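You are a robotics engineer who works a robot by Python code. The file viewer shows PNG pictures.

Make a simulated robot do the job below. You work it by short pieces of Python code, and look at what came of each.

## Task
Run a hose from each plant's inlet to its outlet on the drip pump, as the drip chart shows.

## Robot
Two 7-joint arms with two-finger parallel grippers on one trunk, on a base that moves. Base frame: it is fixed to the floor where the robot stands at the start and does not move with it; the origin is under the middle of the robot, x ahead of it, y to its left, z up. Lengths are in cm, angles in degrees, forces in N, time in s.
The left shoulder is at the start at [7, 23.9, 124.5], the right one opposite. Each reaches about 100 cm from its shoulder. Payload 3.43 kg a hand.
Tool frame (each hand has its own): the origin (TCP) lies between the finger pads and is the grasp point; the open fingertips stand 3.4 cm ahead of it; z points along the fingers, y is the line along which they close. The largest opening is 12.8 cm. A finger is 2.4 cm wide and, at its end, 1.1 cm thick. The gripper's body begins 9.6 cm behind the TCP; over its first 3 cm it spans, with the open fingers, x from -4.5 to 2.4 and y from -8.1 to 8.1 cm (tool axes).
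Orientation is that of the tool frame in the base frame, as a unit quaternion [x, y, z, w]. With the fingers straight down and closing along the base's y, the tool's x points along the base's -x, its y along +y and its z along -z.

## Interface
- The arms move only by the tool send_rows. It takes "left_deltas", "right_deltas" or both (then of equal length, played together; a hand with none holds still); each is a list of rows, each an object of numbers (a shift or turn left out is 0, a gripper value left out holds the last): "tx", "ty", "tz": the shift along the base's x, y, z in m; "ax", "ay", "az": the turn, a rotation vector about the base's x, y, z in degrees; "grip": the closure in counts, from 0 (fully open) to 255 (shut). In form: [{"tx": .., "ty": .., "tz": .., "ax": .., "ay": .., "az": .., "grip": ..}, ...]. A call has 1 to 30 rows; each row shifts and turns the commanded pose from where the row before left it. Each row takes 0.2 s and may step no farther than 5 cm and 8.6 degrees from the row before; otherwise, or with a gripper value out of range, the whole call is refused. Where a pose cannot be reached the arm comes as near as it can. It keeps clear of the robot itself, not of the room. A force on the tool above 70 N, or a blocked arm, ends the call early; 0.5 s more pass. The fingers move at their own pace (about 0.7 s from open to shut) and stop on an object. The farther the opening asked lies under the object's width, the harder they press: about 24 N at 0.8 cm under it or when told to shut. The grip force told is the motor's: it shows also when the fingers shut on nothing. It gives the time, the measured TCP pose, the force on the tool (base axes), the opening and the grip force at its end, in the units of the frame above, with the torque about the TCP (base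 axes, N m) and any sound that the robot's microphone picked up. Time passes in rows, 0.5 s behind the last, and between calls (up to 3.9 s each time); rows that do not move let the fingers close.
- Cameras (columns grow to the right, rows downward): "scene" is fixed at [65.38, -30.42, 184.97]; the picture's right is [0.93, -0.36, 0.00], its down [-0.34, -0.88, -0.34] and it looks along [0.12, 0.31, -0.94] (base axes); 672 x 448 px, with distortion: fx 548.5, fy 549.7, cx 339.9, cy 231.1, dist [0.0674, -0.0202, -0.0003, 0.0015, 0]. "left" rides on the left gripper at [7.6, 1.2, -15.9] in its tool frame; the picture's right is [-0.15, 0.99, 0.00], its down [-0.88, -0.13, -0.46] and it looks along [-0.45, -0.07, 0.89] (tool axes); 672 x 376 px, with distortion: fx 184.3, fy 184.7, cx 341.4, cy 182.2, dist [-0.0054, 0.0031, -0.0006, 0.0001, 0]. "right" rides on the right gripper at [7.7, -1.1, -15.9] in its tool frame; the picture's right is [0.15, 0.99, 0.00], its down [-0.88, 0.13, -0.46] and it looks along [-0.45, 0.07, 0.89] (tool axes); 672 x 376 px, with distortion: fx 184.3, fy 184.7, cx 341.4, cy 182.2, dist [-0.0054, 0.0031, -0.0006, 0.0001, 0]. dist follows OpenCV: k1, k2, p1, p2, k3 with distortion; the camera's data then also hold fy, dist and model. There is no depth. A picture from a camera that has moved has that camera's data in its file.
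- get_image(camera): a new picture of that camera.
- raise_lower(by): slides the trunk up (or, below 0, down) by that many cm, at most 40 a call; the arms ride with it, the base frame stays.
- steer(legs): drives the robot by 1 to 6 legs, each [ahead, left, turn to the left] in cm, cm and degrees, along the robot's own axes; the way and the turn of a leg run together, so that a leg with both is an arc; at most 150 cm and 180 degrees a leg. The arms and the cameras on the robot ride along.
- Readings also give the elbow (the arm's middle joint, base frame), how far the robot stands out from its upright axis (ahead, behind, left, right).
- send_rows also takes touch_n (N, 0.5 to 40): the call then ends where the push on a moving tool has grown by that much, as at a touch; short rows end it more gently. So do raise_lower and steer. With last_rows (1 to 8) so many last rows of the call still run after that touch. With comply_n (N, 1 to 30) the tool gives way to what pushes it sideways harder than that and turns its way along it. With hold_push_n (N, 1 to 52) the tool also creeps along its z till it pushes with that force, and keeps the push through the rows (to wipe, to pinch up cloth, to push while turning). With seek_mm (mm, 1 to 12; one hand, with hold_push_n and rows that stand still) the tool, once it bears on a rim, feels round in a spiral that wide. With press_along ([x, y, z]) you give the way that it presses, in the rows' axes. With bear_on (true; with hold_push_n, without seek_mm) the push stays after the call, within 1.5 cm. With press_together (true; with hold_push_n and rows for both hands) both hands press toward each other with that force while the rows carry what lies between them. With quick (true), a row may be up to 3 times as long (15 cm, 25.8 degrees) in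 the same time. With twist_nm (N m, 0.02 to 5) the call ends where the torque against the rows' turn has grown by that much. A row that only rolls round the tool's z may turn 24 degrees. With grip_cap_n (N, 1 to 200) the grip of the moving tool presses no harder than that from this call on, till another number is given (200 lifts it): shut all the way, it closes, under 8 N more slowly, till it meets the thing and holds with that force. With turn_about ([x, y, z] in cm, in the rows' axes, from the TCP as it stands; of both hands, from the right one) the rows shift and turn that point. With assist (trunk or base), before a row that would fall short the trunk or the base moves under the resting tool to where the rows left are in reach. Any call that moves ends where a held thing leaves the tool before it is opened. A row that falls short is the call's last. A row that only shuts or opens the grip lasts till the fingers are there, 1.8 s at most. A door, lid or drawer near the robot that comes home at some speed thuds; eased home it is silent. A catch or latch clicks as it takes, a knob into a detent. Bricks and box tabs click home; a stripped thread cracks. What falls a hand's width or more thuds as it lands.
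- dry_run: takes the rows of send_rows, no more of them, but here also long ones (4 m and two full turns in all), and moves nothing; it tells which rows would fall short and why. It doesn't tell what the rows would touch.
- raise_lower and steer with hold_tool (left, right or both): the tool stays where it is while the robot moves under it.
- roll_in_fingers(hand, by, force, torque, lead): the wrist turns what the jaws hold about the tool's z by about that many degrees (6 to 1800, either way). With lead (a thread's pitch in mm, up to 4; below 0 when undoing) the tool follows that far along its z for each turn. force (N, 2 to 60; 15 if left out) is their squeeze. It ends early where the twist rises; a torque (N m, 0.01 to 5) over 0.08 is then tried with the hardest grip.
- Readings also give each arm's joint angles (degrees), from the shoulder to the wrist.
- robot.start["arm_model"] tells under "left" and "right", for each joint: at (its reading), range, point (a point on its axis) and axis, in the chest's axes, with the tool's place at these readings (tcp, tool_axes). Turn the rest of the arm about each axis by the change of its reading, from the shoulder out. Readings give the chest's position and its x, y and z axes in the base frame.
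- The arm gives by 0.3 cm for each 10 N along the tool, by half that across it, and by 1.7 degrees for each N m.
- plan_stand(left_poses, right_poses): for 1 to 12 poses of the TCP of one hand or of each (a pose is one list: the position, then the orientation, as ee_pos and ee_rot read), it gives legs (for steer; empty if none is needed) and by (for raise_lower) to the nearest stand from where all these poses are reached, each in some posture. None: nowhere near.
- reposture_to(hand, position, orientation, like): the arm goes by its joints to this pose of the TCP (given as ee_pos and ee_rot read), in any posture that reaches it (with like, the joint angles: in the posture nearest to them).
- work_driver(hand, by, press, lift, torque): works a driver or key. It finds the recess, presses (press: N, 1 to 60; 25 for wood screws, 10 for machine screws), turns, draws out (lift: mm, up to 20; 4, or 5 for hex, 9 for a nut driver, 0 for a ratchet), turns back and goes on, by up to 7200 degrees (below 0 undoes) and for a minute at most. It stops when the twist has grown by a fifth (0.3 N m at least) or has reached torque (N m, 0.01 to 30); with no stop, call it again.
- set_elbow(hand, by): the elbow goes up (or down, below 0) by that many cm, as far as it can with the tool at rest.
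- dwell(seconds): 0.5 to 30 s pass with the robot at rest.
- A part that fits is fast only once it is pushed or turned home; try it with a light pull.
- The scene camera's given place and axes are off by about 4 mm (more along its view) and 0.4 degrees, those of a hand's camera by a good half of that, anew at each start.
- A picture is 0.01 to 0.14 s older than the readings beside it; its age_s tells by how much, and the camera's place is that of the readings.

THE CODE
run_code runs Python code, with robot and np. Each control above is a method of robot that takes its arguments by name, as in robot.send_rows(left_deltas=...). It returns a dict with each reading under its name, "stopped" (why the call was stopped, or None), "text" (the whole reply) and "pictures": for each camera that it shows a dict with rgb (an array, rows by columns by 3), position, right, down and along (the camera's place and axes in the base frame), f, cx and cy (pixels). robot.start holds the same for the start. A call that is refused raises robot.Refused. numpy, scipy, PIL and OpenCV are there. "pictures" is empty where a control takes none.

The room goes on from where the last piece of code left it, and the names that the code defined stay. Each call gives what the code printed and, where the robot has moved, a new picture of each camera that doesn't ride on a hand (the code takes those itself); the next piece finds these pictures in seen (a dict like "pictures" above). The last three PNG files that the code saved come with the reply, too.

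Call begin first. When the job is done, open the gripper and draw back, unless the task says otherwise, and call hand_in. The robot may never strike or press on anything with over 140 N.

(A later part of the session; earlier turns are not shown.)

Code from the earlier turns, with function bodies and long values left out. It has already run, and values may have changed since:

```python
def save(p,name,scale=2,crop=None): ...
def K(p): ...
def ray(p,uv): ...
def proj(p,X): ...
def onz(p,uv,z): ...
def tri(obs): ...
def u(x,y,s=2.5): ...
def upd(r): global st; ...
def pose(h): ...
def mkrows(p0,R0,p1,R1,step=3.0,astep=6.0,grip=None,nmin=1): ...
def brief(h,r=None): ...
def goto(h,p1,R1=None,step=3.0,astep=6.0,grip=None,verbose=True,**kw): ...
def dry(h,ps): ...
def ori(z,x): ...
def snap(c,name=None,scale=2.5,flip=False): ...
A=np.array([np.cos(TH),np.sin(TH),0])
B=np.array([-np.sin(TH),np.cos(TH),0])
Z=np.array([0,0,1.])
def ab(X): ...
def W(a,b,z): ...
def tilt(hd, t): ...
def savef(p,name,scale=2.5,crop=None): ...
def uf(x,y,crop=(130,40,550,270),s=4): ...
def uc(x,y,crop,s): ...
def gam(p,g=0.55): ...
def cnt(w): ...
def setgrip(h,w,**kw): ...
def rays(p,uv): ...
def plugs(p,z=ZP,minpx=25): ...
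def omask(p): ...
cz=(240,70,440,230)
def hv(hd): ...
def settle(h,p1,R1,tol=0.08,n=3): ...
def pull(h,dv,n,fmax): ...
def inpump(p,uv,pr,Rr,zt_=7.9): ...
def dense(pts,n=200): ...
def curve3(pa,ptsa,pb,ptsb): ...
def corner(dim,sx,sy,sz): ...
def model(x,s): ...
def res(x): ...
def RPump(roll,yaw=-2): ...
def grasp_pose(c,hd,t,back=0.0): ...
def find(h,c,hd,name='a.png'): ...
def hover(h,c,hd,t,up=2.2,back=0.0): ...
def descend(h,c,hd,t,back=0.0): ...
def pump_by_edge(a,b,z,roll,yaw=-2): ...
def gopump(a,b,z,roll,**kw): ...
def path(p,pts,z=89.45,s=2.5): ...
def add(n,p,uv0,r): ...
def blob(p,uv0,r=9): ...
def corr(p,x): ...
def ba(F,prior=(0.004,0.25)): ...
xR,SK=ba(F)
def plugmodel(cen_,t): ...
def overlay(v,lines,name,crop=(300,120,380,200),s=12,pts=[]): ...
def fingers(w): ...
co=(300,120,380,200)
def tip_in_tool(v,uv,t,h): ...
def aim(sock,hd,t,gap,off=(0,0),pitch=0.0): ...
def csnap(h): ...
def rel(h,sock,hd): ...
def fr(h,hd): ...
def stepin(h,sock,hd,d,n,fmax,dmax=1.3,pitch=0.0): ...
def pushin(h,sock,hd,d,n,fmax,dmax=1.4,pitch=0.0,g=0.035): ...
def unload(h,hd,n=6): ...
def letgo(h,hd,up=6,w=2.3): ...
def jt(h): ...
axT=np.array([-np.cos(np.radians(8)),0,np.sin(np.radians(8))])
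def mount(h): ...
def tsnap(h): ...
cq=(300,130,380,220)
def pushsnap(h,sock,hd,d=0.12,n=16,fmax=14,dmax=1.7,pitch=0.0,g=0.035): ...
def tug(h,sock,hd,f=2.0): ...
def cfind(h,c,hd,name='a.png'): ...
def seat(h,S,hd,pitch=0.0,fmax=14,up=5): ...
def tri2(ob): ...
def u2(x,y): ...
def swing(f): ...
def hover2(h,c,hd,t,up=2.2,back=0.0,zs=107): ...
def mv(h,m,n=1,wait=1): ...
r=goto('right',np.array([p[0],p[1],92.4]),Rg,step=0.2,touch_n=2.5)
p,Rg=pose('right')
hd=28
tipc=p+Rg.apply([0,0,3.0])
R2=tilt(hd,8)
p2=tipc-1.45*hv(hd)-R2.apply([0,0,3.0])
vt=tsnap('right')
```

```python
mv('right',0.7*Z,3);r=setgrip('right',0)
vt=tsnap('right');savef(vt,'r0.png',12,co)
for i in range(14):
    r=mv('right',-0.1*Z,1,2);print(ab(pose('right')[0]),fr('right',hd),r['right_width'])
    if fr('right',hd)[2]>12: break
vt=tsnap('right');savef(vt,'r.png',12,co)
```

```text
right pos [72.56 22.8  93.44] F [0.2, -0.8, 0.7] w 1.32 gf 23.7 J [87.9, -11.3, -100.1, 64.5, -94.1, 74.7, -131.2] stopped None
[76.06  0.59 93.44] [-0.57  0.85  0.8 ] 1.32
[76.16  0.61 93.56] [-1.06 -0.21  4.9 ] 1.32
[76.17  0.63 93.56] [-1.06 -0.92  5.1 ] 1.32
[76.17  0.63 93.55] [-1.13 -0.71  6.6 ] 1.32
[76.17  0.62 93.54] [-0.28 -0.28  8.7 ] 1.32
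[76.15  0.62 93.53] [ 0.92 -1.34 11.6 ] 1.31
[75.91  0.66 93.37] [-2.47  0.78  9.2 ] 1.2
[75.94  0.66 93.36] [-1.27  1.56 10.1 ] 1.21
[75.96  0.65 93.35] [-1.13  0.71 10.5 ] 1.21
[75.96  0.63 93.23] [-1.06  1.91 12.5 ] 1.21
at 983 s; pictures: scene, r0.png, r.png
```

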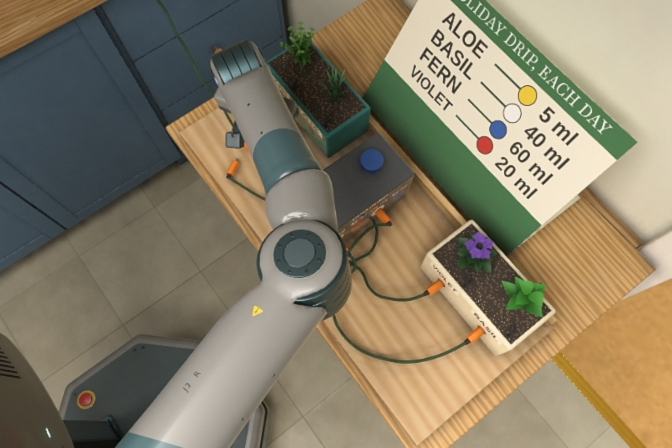

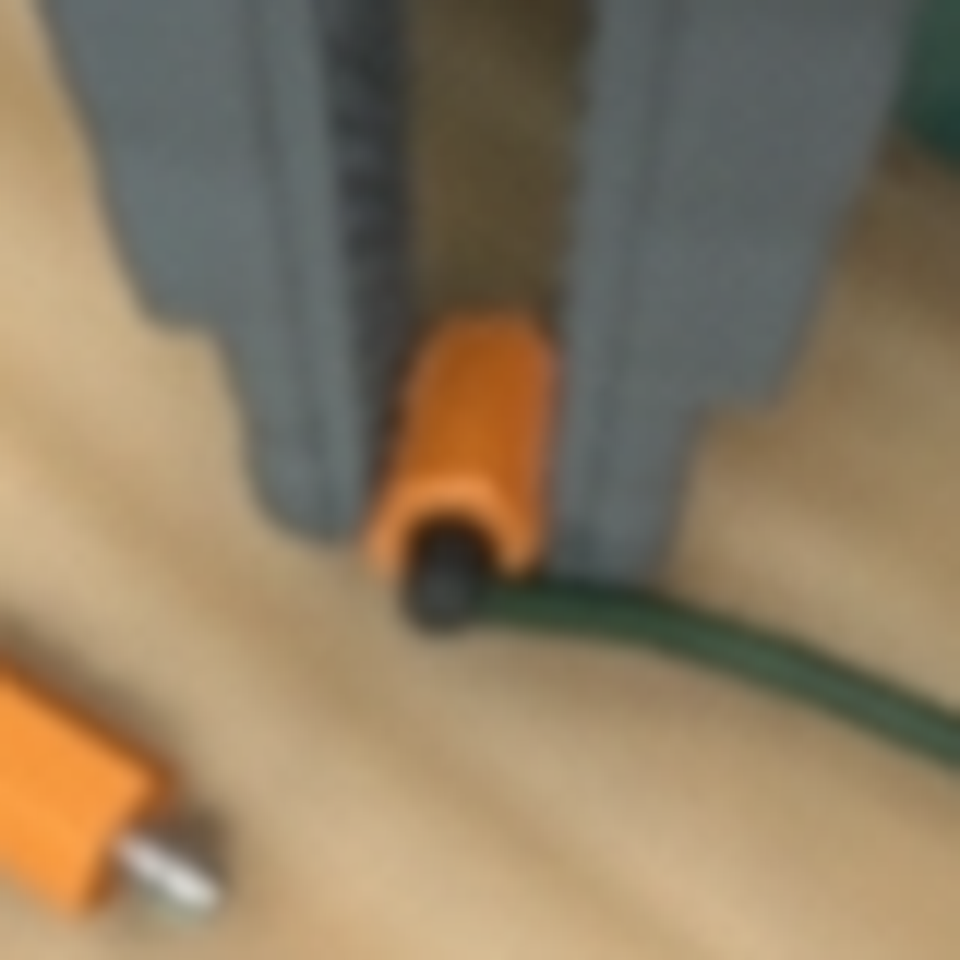

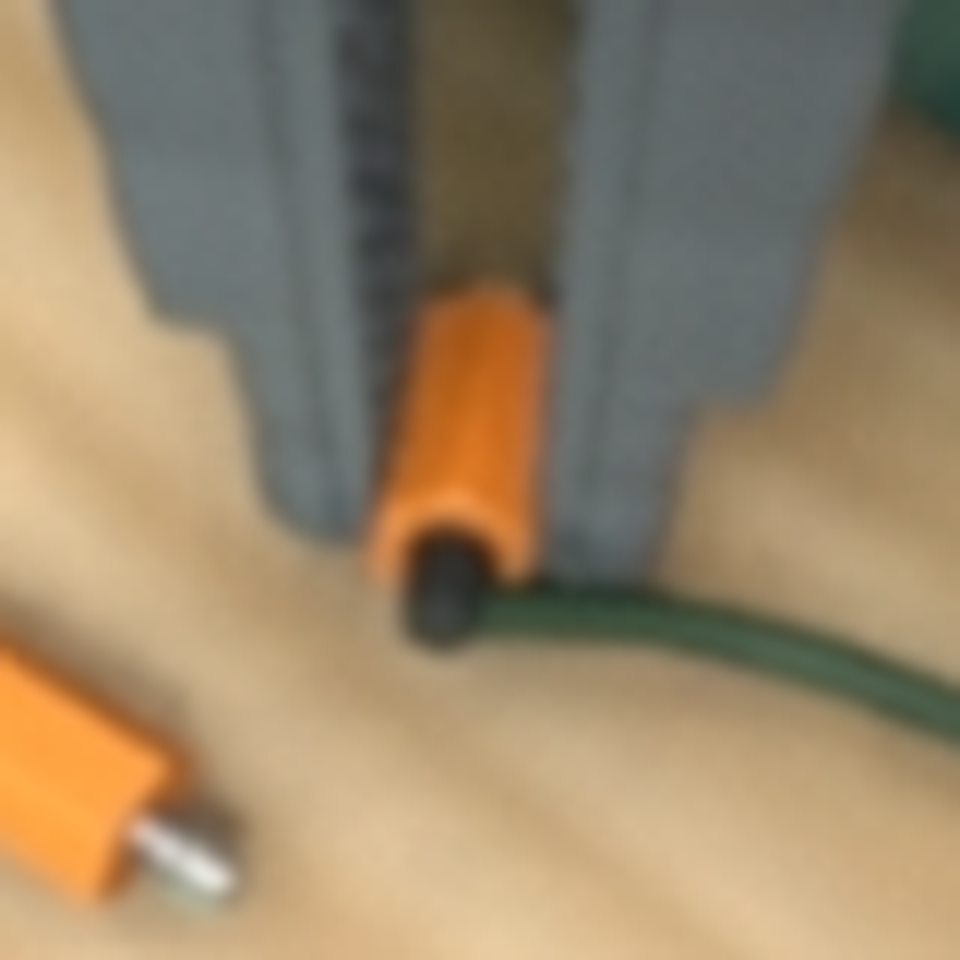

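```python
r=upd(robot.send_rows(right_deltas=[{'grip':255},{},{}],grip_cap_n=10));brief('right')
for i in range(10):
    r=mv('right',-0.08*Z,1,2);print(ab(pose('right')[0]),fr('right',hd),r['right_width'],r['right_grip_force'])
    if fr('right',hd)[2]>11: break
vt=tsnap('right');savef(vt,'r.png',12,co)
```

```text
right pos [72.33 22.84 92.95] F [-1.9, -1.7, 7.7] w 1.26 gf 11.5 J [87.4, -11.5, -100.3, 64.0, -94.2, 74.3, -131.5] stopped None
[76.    0.59 92.87] [-0.92  1.48  8.1 ] 1.26 10.8
[76.03  0.6  92.82] [-1.56  1.41  8.1 ] 1.25 10.4
[76.02  0.76 92.72] [-0.57  1.84  9.  ] 1.25 10.8
[76.03  0.75 92.71] [-0.14  1.7  11.2 ] 1.22 10.2
at 987 s; pictures: scene, r.png
```

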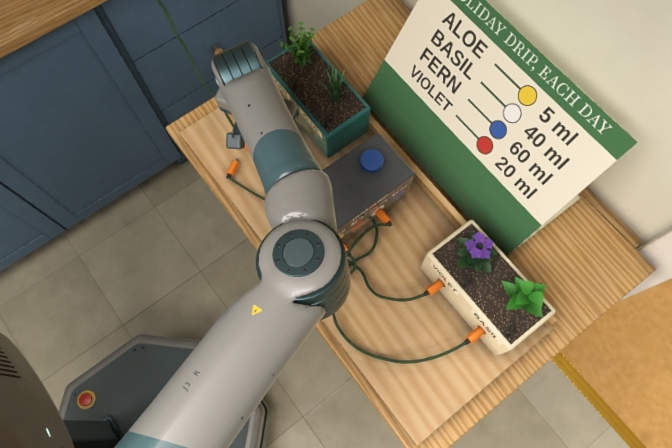

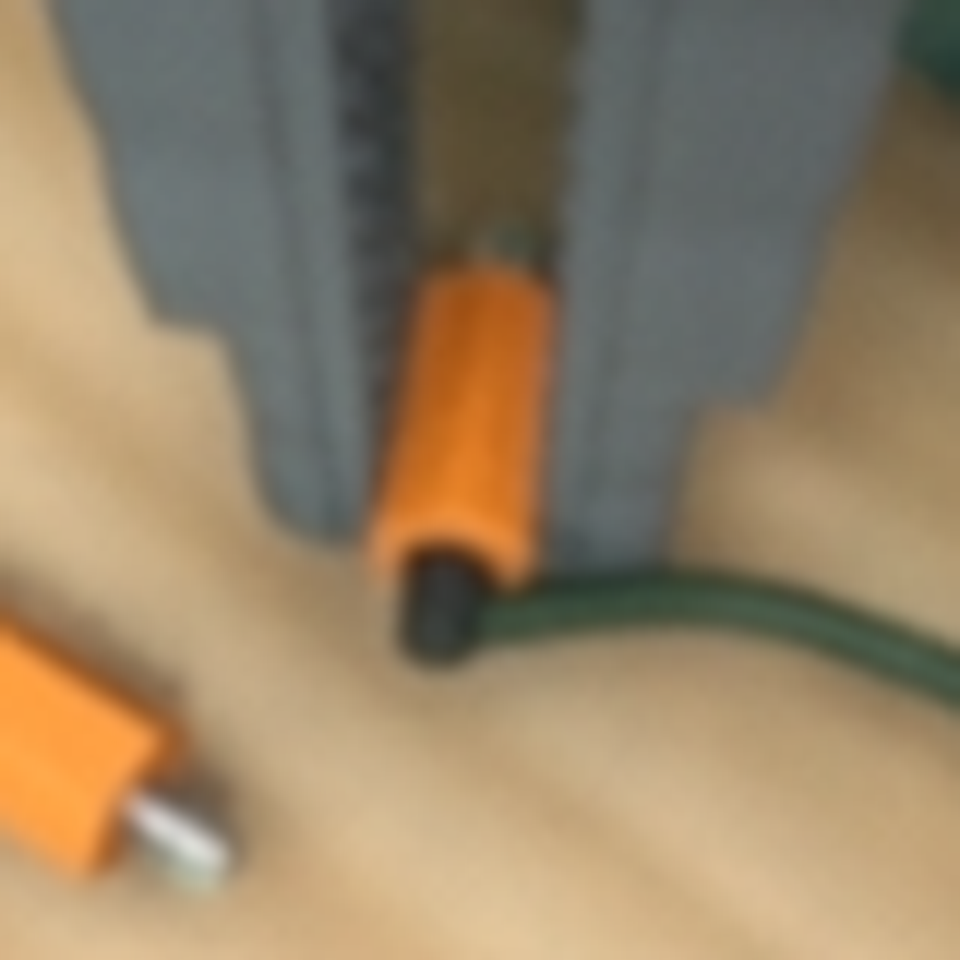

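```python
r=upd(robot.send_rows(right_deltas=[{'grip':255},{},{}],grip_cap_n=200));brief('right')
mv('right',0.6*Z,3)
p,Rg=pose('right');goto('right',p+3*Z-1.0*B,Rg,step=0.4,touch_n=4)
vt=tsnap('right');savef(vt,'r0.png',12,co)
TIP=tip_in_tool(vt,uf(502,224,co,12),8,2.97);print(TIP)
S=SK['aloe'];hd=-1
p,Rg=aim(S,hd,8,2.0,pitch=0)
Rg=tilt(hd,11);p=S-2.25*hv(hd)-Rg.apply(TIP)
r=goto('right',p,Rg,step=0.4,astep=3,touch_n=4);settle('right',p,Rg)
vt=tsnap('right');overlay(vt['world'],[],'r1.png',cq,12,pts=[S]);overlay(vt,[[TIP-4*axT,TIP+4*axT]],'r2.png',cq,12);print(rel('right',S,hd))
```

```text
right pos [72.5  22.93 92.71] F [-0.3, 0.5, 11.3] w 1.19 gf 24.0 J [87.1, -11.5, -100.5, 64.0, -94.5, 74.1, -131.5] stopped None
right pos [72.99 21.68 95.93] F [0.2, -0.6, -0.5] w 1.19 gf 24.3 J [89.9, -9.5, -98.9, 67.2, -92.9, 76.1, -130.8] stopped None
   err [ 0.19 -0.1   0.12] 0.0
[-2.11  0.11  3.3 ]
right pos [75.17 18.91 96.12] F [-0.1, -0.4, 0.7] w 1.19 gf 24.1 J [91.3, -7.2, -100.8, 70.9, -96.2, 77.9, -99.5] stopped None
   err [ 0.02  0.18 -0.04] 0.32
settled [77.28 -3.92 96.12] err [-0.1   0.12 -0.04] 0.43
[-2.06  0.12 -0.04]
at 995 s; pictures: scene, r0.png, r1.png, r2.png
```

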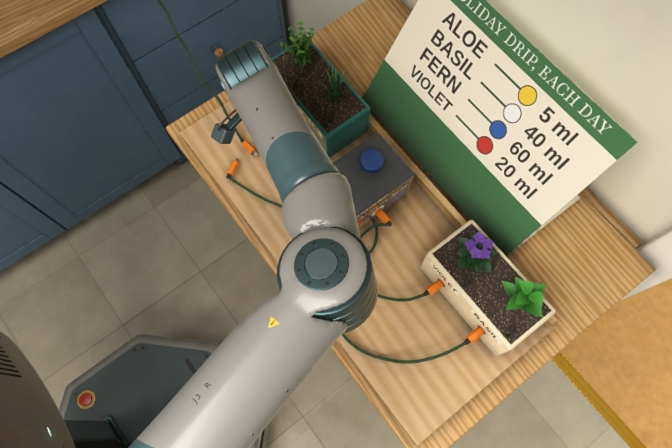

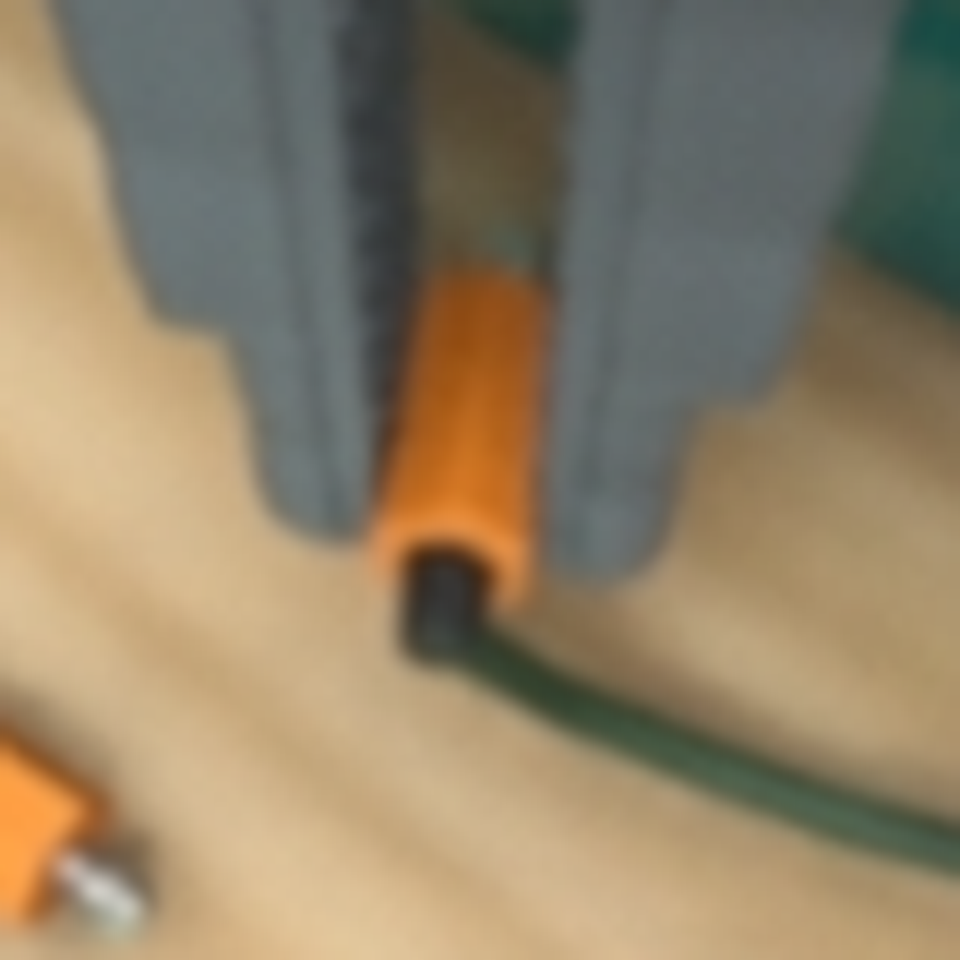

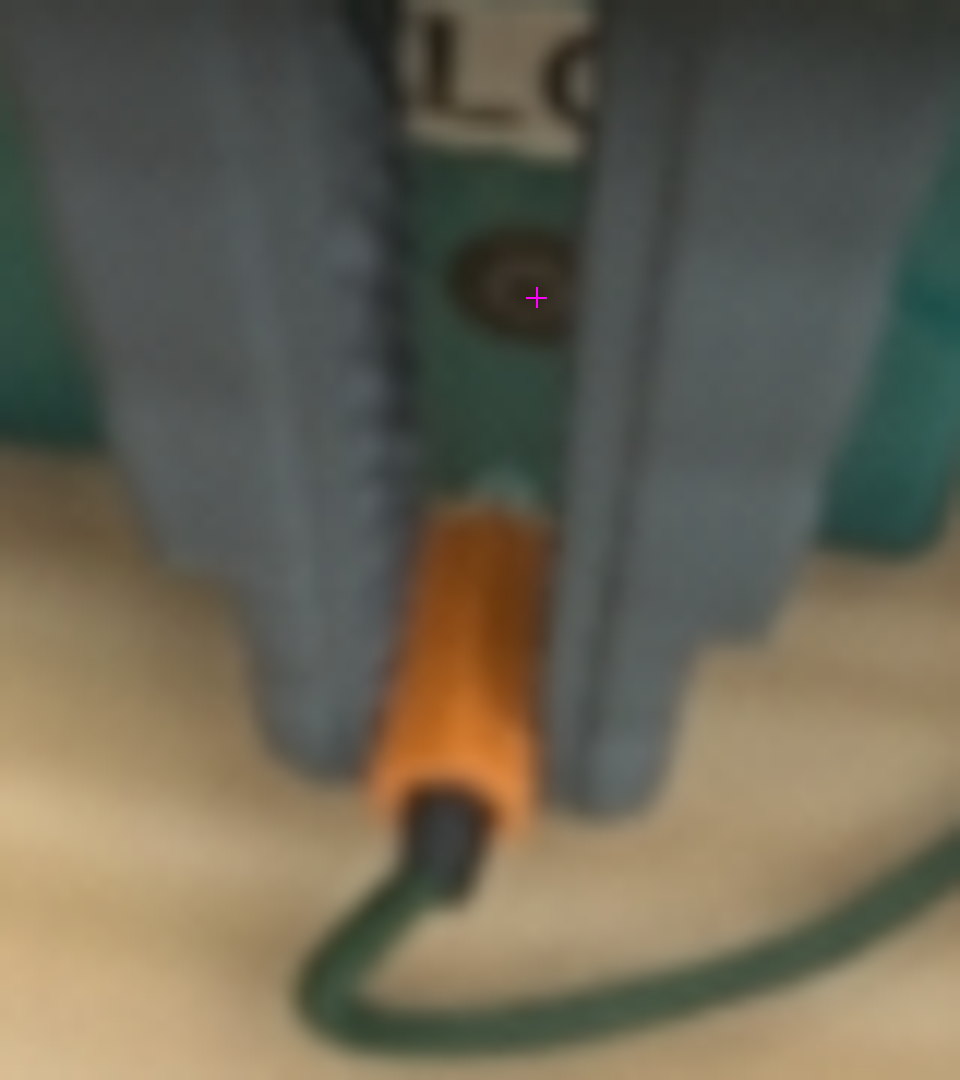

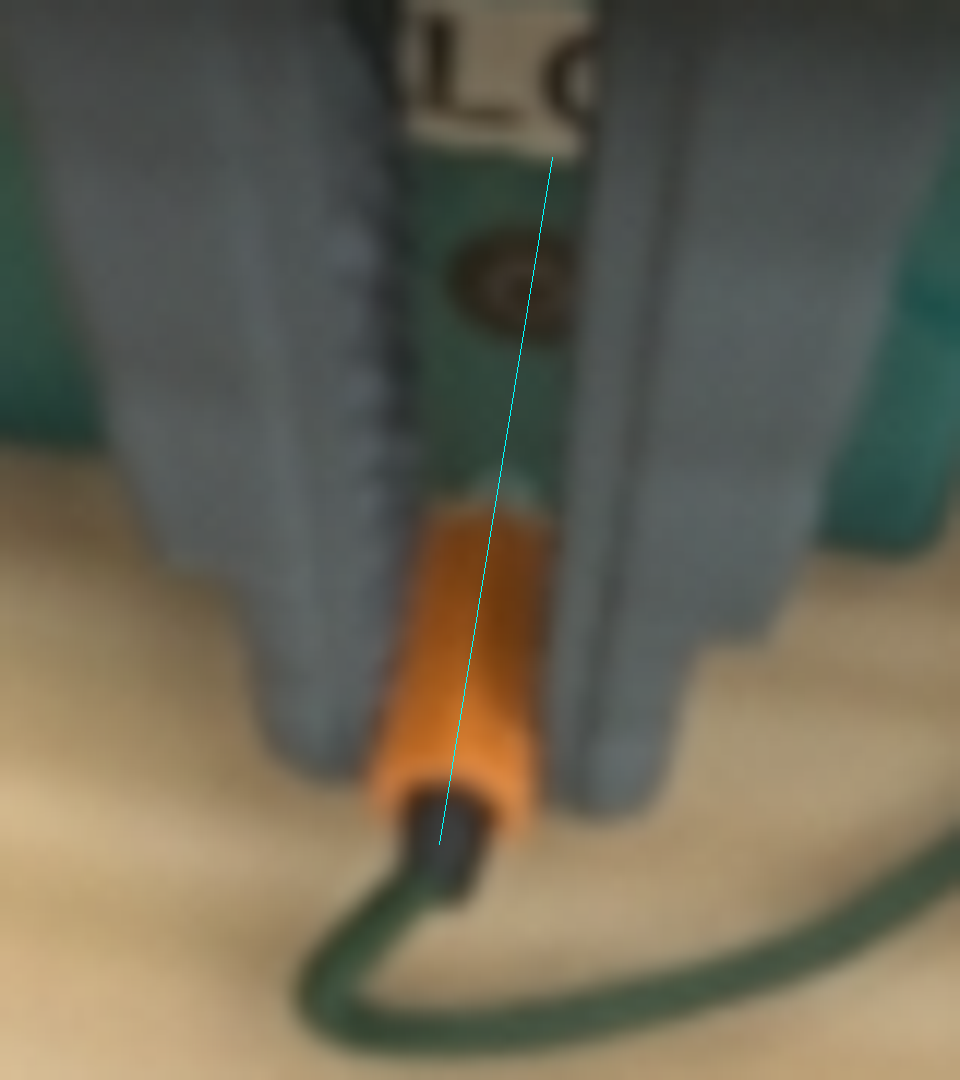

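```python
mv('right',0.06*Z)
stepin('right',S,hd,0.45,4,3.0,dmax=-0.7)
stepin('right',S,hd,0.15,12,3.0,dmax=0.9)
vt=tsnap('right');overlay(vt,[],'r.png',cq,12)
```

```text
depth,left,up [-1.6   0.13 -0.01] F [-0.14  0.25 -0.7 ] [] 
depth,left,up [-1.29  0.01  0.07] F [-0.77  0.22  0.9 ] [] 
depth,left,up [-0.81  0.09  0.13] F [-0.25  1.32 -0.3 ] [] 
depth,left,up [-0.46  0.06  0.18] F [-0.16  0.15  0.4 ] [] 
depth,left,up [-0.26  0.01  0.06] F [-0.48 -0.59 -0.3 ] [] 
depth,left,up [-0.07  0.03  0.13] F [0.15 0.16 1.2 ] [] 
depth,left,up [ 0.09 -0.03  0.06] F [0.21 0.36 1.  ] [] 
depth,left,up [ 0.4   0.06 -0.02] F [-0.07 -0.6   1.1 ] [] 
depth,left,up [ 0.49 -0.03  0.04] F [-1.5   0.95 -0.6 ] [] 
depth,left,up [0.51 0.03 0.01] F [-1.3   0.89  0.  ] [] 
depth,left,up [0.61 0.05 0.11] F [-2.46  1.95 -0.4 ] [] 
depth,left,up [0.72 0.04 0.03] F [-3.6   1.24 -1.  ] []
at 1005 s; pictures: scene, r.png
```

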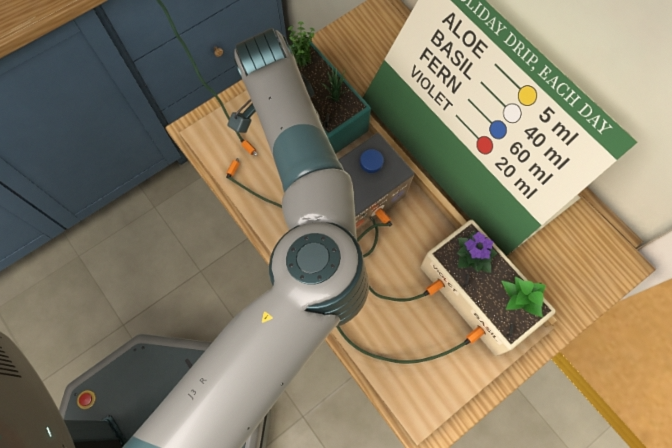

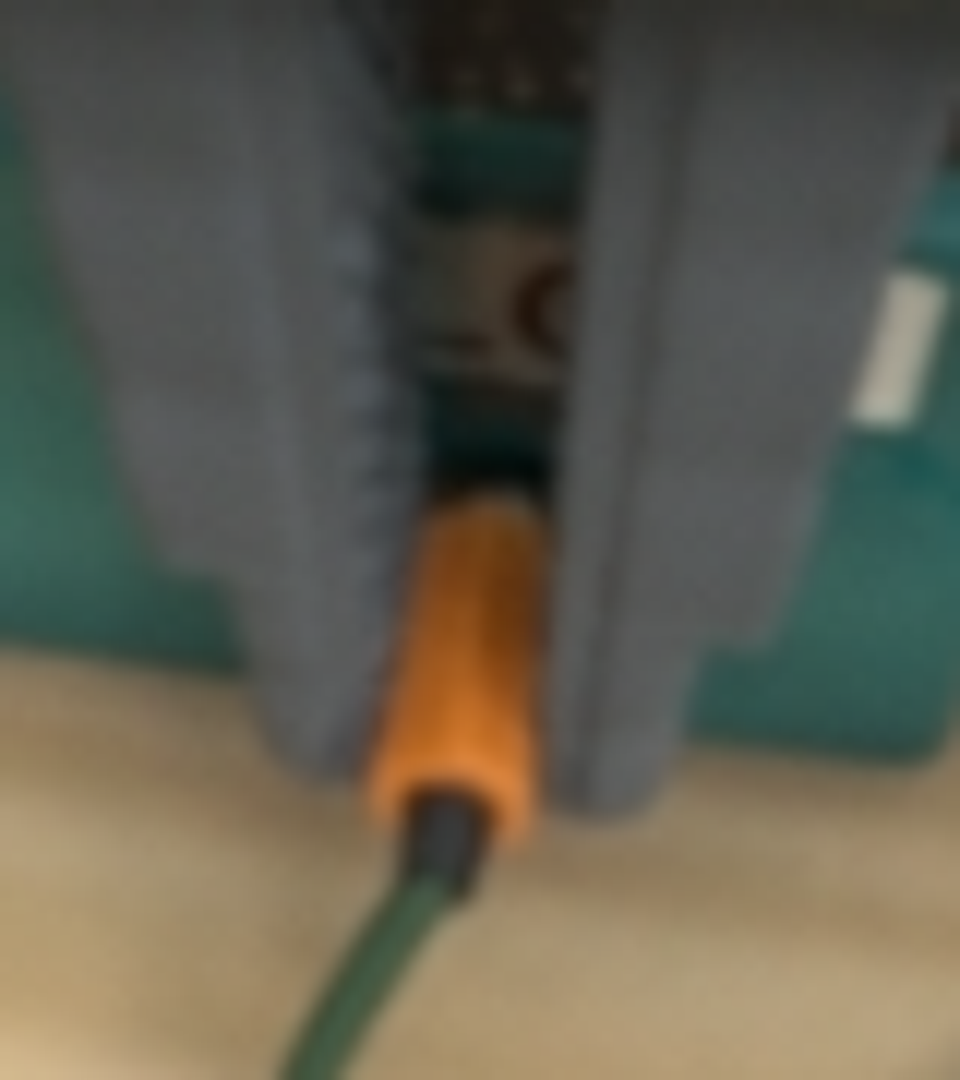

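```python
ok=seat('right',S,hd,fmax=13,up=6);print(ok)
```

```text
depth,left,up [0.73 0.03 0.03] F [-4.1   2.74 -2.1 ] [] 
depth,left,up [0.96 0.11 0.13] F [-6.62  0.13  0.7 ] [] 
depth,left,up [1.04 0.13 0.02] F [-9.6 -1.2  1.3] [] 
depth,left,up [1.07 0.13 0.02] F [-9.81 -0.83  0.9 ] [] 
depth,left,up [ 1.24  0.06 -0.05] F [-9.38 -1.89  1.7 ] [] 
depth,left,up [ 1.27  0.06 -0.05] F [-9.24  2.23 -1.9 ] [] 
depth,left,up [ 1.14 -0.09  0.  ] F [-12.02   0.53   0.4 ] [] 
depth,left,up [ 1.14 -0.11  0.  ] F [-13.12  -2.58   0.7 ] [] 
False
at 1012 s; pictures: scene, r0.png
```

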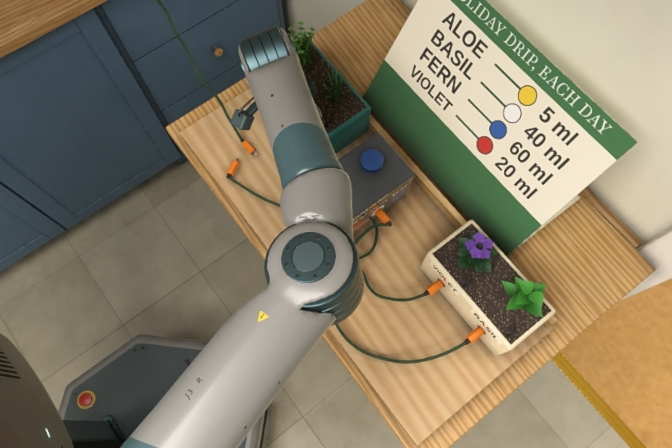

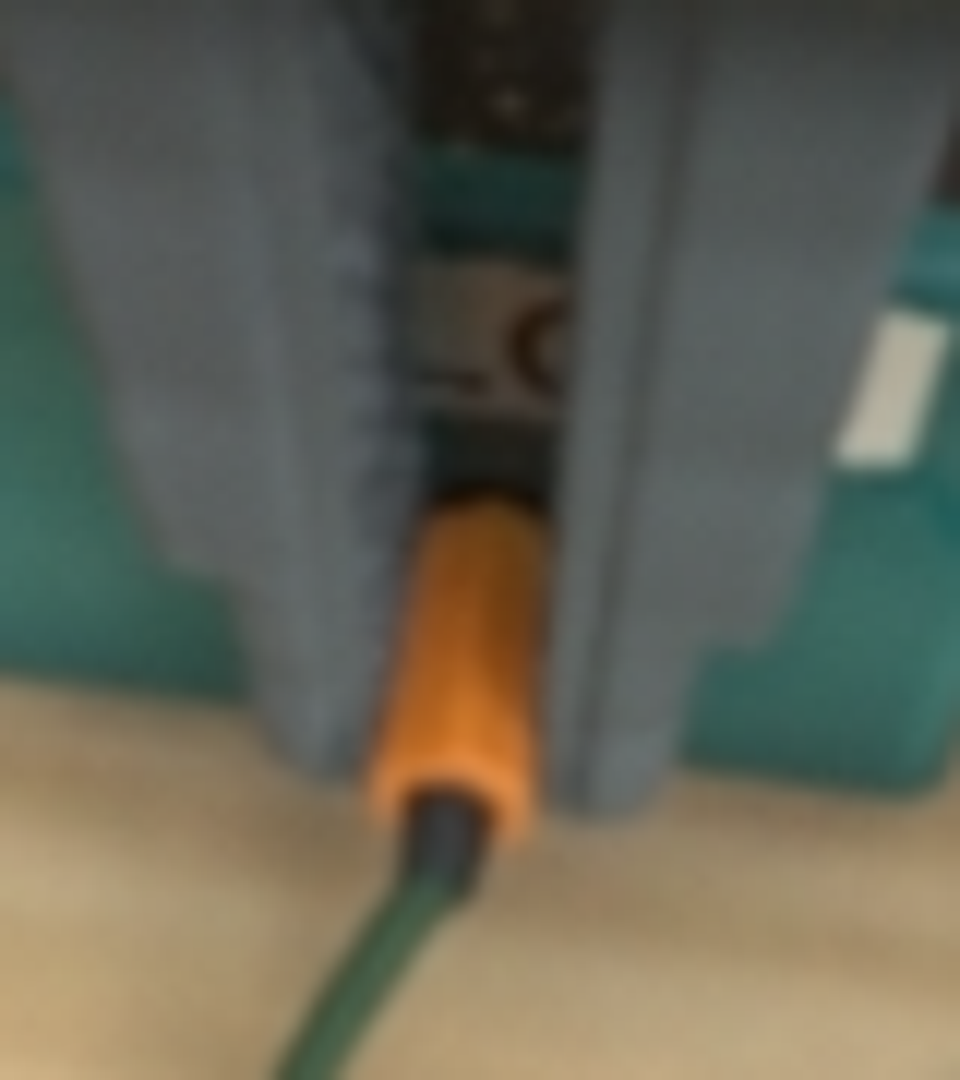

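```python
for i in range(8):
    r=mv('right',-0.08*hv(hd),1,3);ff=np.array(r.get('right_mean force',r['right_force']));print(ff@hv(hd),ff@hv(hd+90),ff[2])
    if ff@hv(hd)>-2: break
setgrip('right',1.8)
vt=tsnap('right');overlay(vt,[],'r0.png',cq,12)
mv('right',-0.6*hv(hd),3,2)
vt=tsnap('right');overlay(vt,[],'r1.png',cq,12)
```

```text
-13.586973508374305 -2.1065257849679497 0.82
-10.801957459239327 -1.3550701268878436 0.72
-8.69955071869258 -1.9683285530864545 0.67
-6.845059970425511 -0.39869035764399946 0.55
-5.234032048126909 -0.6213763104435546 0.84
-5.64382975544473 -1.1072423815753598 0.27
-2.741563758604894 0.16195109602656643 -1.36
-1.0342961622404372 1.4721180145540989 -2.28
right pos [78.24 19.72 96.28] F [-0.1, -0.4, -0.1] w 1.8 gf 0.1 J [90.8, -8.7, -100.4, 63.0, -95.2, 77.8, -106.0] stopped None
at 1021 s; pictures: scene, r0.png, r1.png
```

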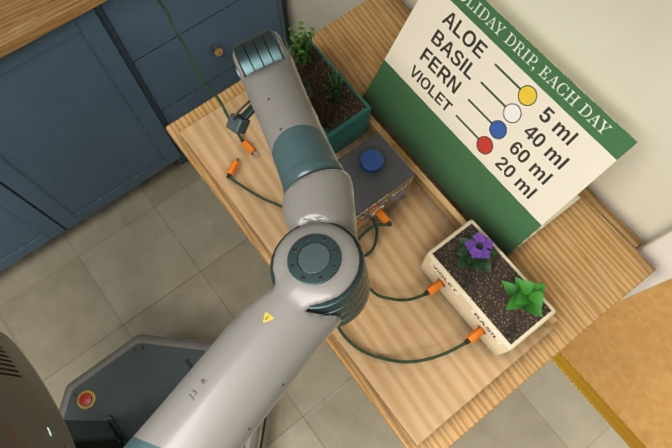

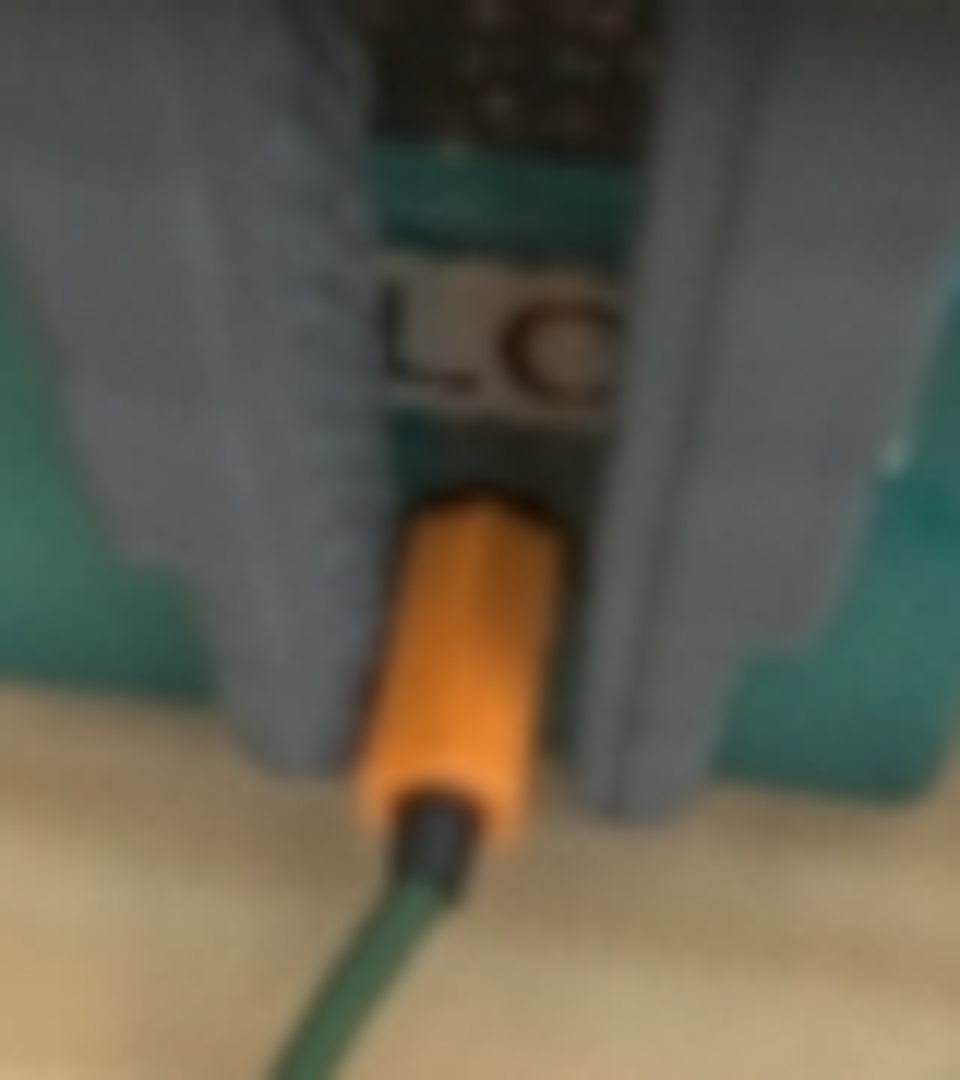

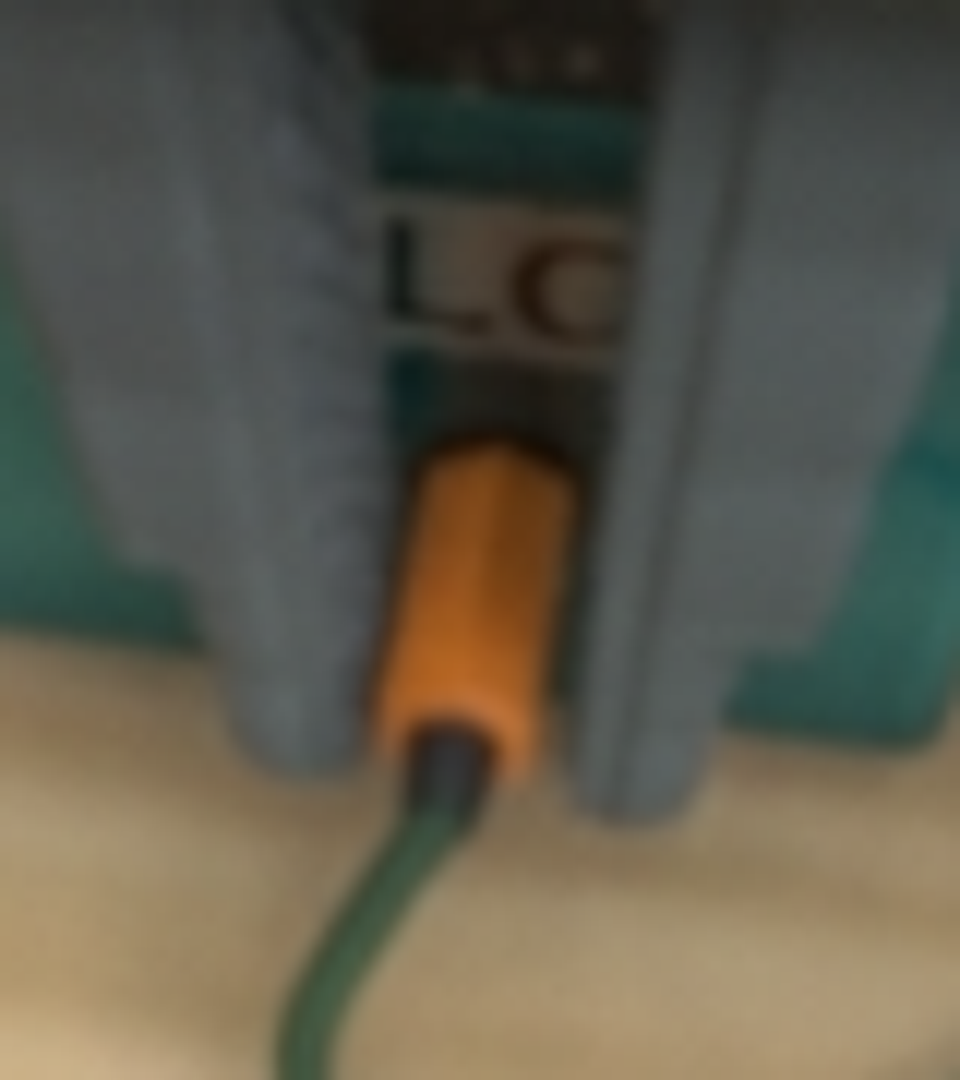

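```python
mv('right',0.07*hv(hd+90));setgrip('right',0)
TIP=TIP+0.6*axT;print(rel('right',S,hd))
ok=seat('right',S,hd,fmax=14,up=6);print(ok)
```

```text
right pos [77.66 19.61 96.24] F [-0.7, -1.7, -0.2] w 1.19 gf 24.0 J [90.9, -8.6, -100.5, 64.2, -95.3, 78.0, -104.8] stopped None
[1.23 0.12 0.09]
depth,left,up [1.24 0.12 0.09] F [-3.9  -1.27  0.3 ] [] 
depth,left,up [1.24 0.11 0.1 ] F [-6.81 -2.    0.7 ] [] 
depth,left,up [1.25 0.11 0.1 ] F [-8.23 -1.49  0.2 ] [] 
depth,left,up [1.29 0.11 0.2 ] F [-8.48 -0.17  0.8 ] [] 
depth,left,up [1.46 0.03 0.18] F [-8.28 -0.23 -0.3 ] ['heard: snap'] 
depth,left,up [1.47 0.02 0.17] F [-12.82  -0.8    0.5 ] [] 
tug [1.47 0.03 0.17] -11.72 []
tug [1.47 0.03 0.17] -9.08 []
tug [1.48 0.03 0.18] -8.37 []
tug [1.48 0.03 0.18] -5.45 []
tug [1.48 0.03 0.18] -3.9 []
tug [1.48 0.03 0.18] -2.25 []
tug [1.48 0.02 0.17] -0.71 []
tug [1.48 0.03 0.18] 2.53 []
mean F [2.72 3.03 0.22]
mean F [1.93 0.65 0.81]
mean F [ 0.7  -2.41  1.16]
mean F [ 0.03  0.96 -2.51]
mean F [-0.38  1.69 -1.21]
mean F [-0.74  1.76  0.37]
right pos [77.67 19.65 96.28] F [0.7, 0.0, -0.4] w 2.29 gf 0.0 J [90.9, -8.8, -100.6, 64.0, -95.4, 78.0, -104.7] stopped None
right pos [ 76.71  19.45 102.16] F [-0.3, 0.0, 0.2] w 2.29 gf 0.1 J [95.6, -8.0, -97.8, 67.1, -92.5, 81.9, -103.4] stopped None
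   err [ 0.15  0.05 -0.01] 0.0
True
at 1047 s; pictures: scene, r0.png, r.png
```

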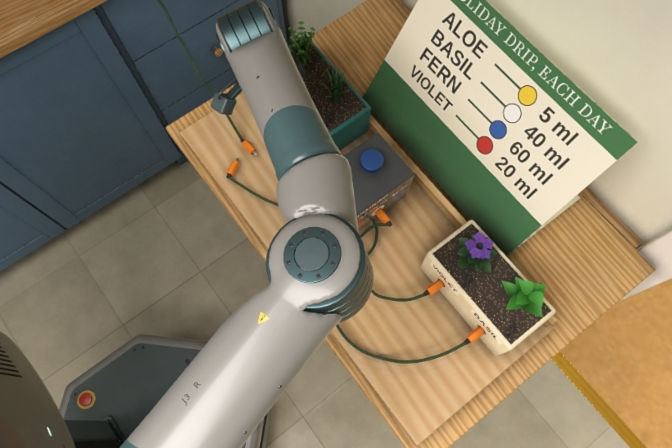

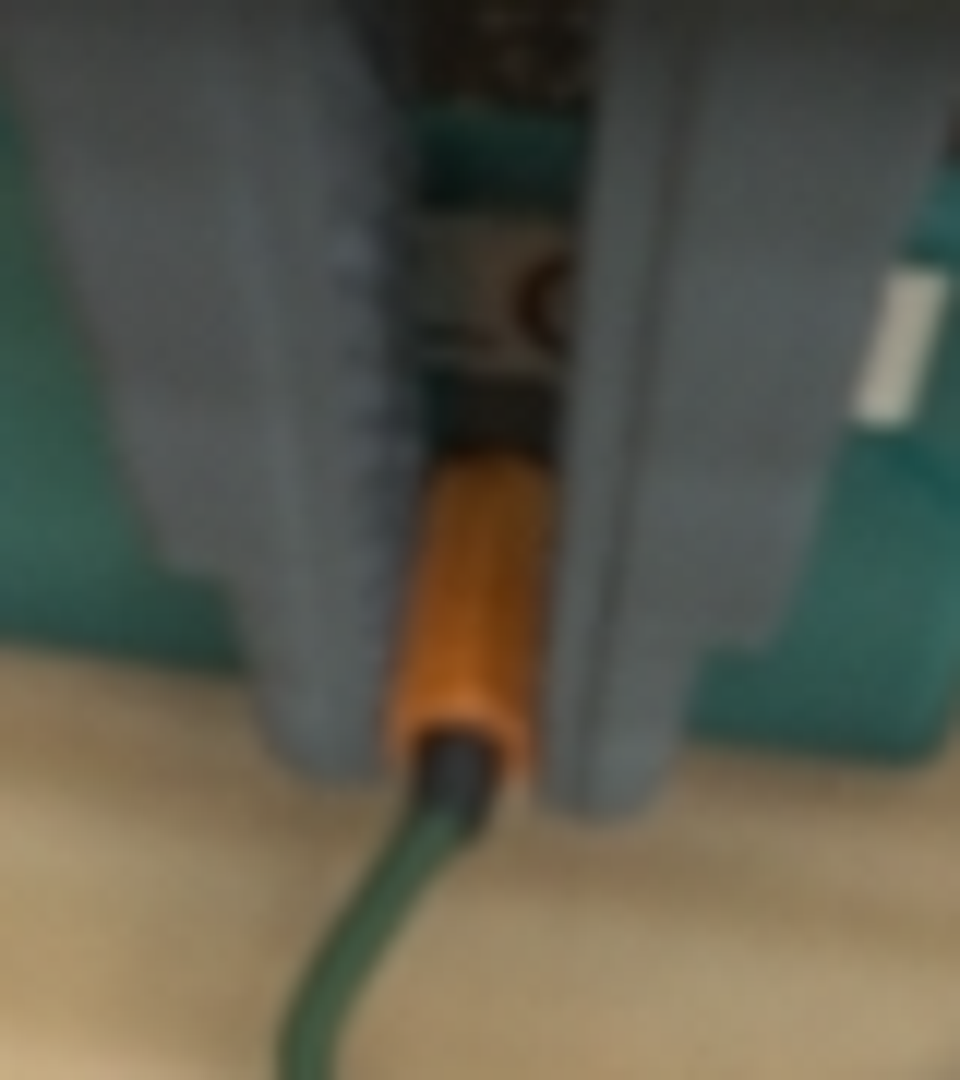

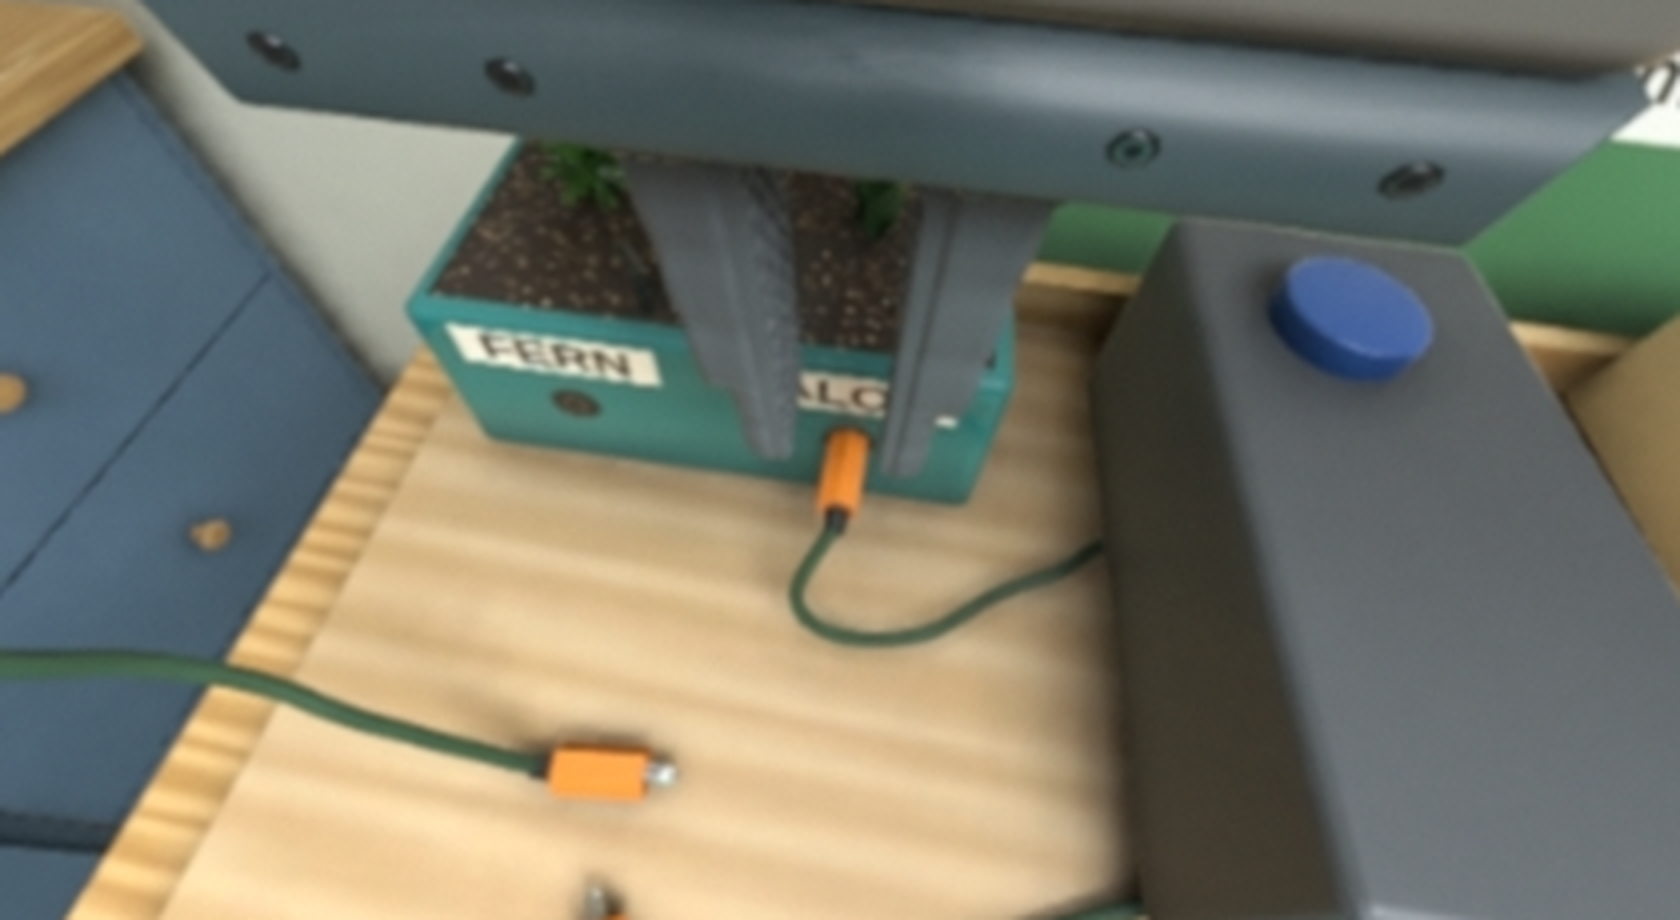

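```python
goto('right',W(74,-6,107),tilt(0,8),step=1.5,verbose=False);setgrip('right',2.2)
p,Rg=grasp_pose((66.9,0.3),-150,0,0)
p2,R2=grasp_pose((65.6,1.5),-70,0,0)
p3,R3_=grasp_pose((65.6,1.5),-250,8,0.3)
r=dry('right',[(W(68,-3,107),tilt(-90,0)),(p+5*Z,Rg),(p,Rg),(p2,R2),(p2+8*Z,R2),(p3+8*Z,tilt(-160,4)),(p3+8*Z,R3_),(p3,R3_),(W(62,-18,100),tilt(-250,8)),(W(77,-29,97),tilt(-270,8))])
if 'every row' in r['text']:
    goto('right',W(68,-3,107),tilt(-90,0),step=1.5,astep=7,verbose=False)
    if hover2('right',(66.9,0.3),-150,0,up=2.2,back=0,zs=104):
        c,hd=cfind('right',(66.9,0.3),-150)
```

```text
right pos [ 72.35  15.98 106.94] F [-0.2, -0.1, -0.6] w 2.29 gf 0.2 J [99.7, -2.4, -94.1, 80.2, -87.9, 85.6, -98.0] stopped None
Traceback (most recent call last):
  File "code154", line 6, in <module>
    r=dry('right',[(W(68,-3,107),tilt(-90,0)),(p+5*Z,Rg),(p,Rg),(p2,R2),(p2+8*Z,R2),(p3+8*Z,tilt(-160,4)),(p3+8*Z,R3_),(p3,R3_),(W(62,-18,100),tilt(-250,8)),(W(77,-29,97),tilt(-270,8))])
  File "code3", line 36, in dry
    r=robot.dry_run(**{h+'_deltas':rows}); print(r['text']); return r
Refused: the rows must be a list of 1 to 30 entries
at 1049 s; pictures: scene
```

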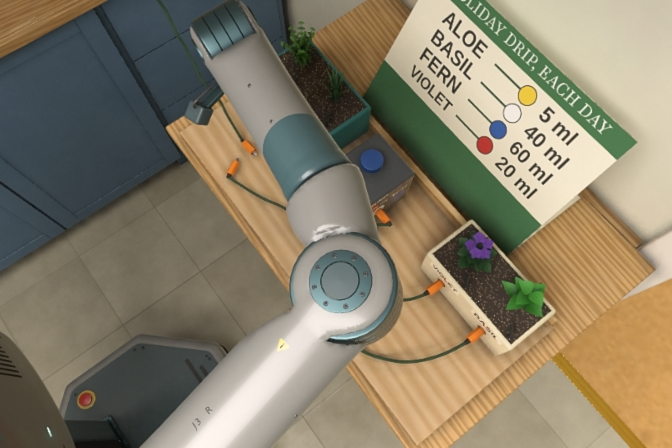

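```python
def dry(h,ps,step=15,astep=45):
    p0,R0=pose(h);rows=[]
    for p1,R1 in ps:
        rows+=mkrows(p0,R0,p1,R1,step=step,astep=astep);p0,R0=np.array(p1,float),R1
    r=robot.dry_run(**{h+'_deltas':rows}); print(len(rows),r['text']); return r
r=dry('right',[(W(68,-3,107),tilt(-90,0)),(p+5*Z,Rg),(p,Rg),(p2,R2),(p2+8*Z,R2),(p3+8*Z,tilt(-160,4)),(p3+8*Z,R3_),(p3,R3_),(W(62,-18,100),tilt(-250,8)),(W(77,-29,97),tilt(-270,8))])
if 'every row' in r['text']:
    goto('right',W(68,-3,107),tilt(-90,0),step=1.5,astep=7,verbose=False)
    if hover2('right',(66.9,0.3),-150,0,up=2.2,back=0,zs=104):
        c,hd=cfind('right',(66.9,0.3),-150)
```

```text
20 every row is in reach
settled [66.91  0.29 94.78] err [ 0.01 -0.01 -0.05] 0.23
plug [82.91 -6.2 ] ang 175.0 L 3.71 W 1.93 n 898 [495.83  72.01]
plug [71.69  2.12] ang 95.1 L 2.87 W 1.49 n 415 [354.1  113.04]
plug [66.97  0.62] ang 34.3 L 2.75 W 1.82 n 156 [338.12 155.06]
plug [ 82.21 -51.56] ang 175.9 L 3.52 W 2.05 n 189 [643.87 272.24]
-> [66.97  0.62] -145.7
at 1061 s; pictures: scene, a.png
```

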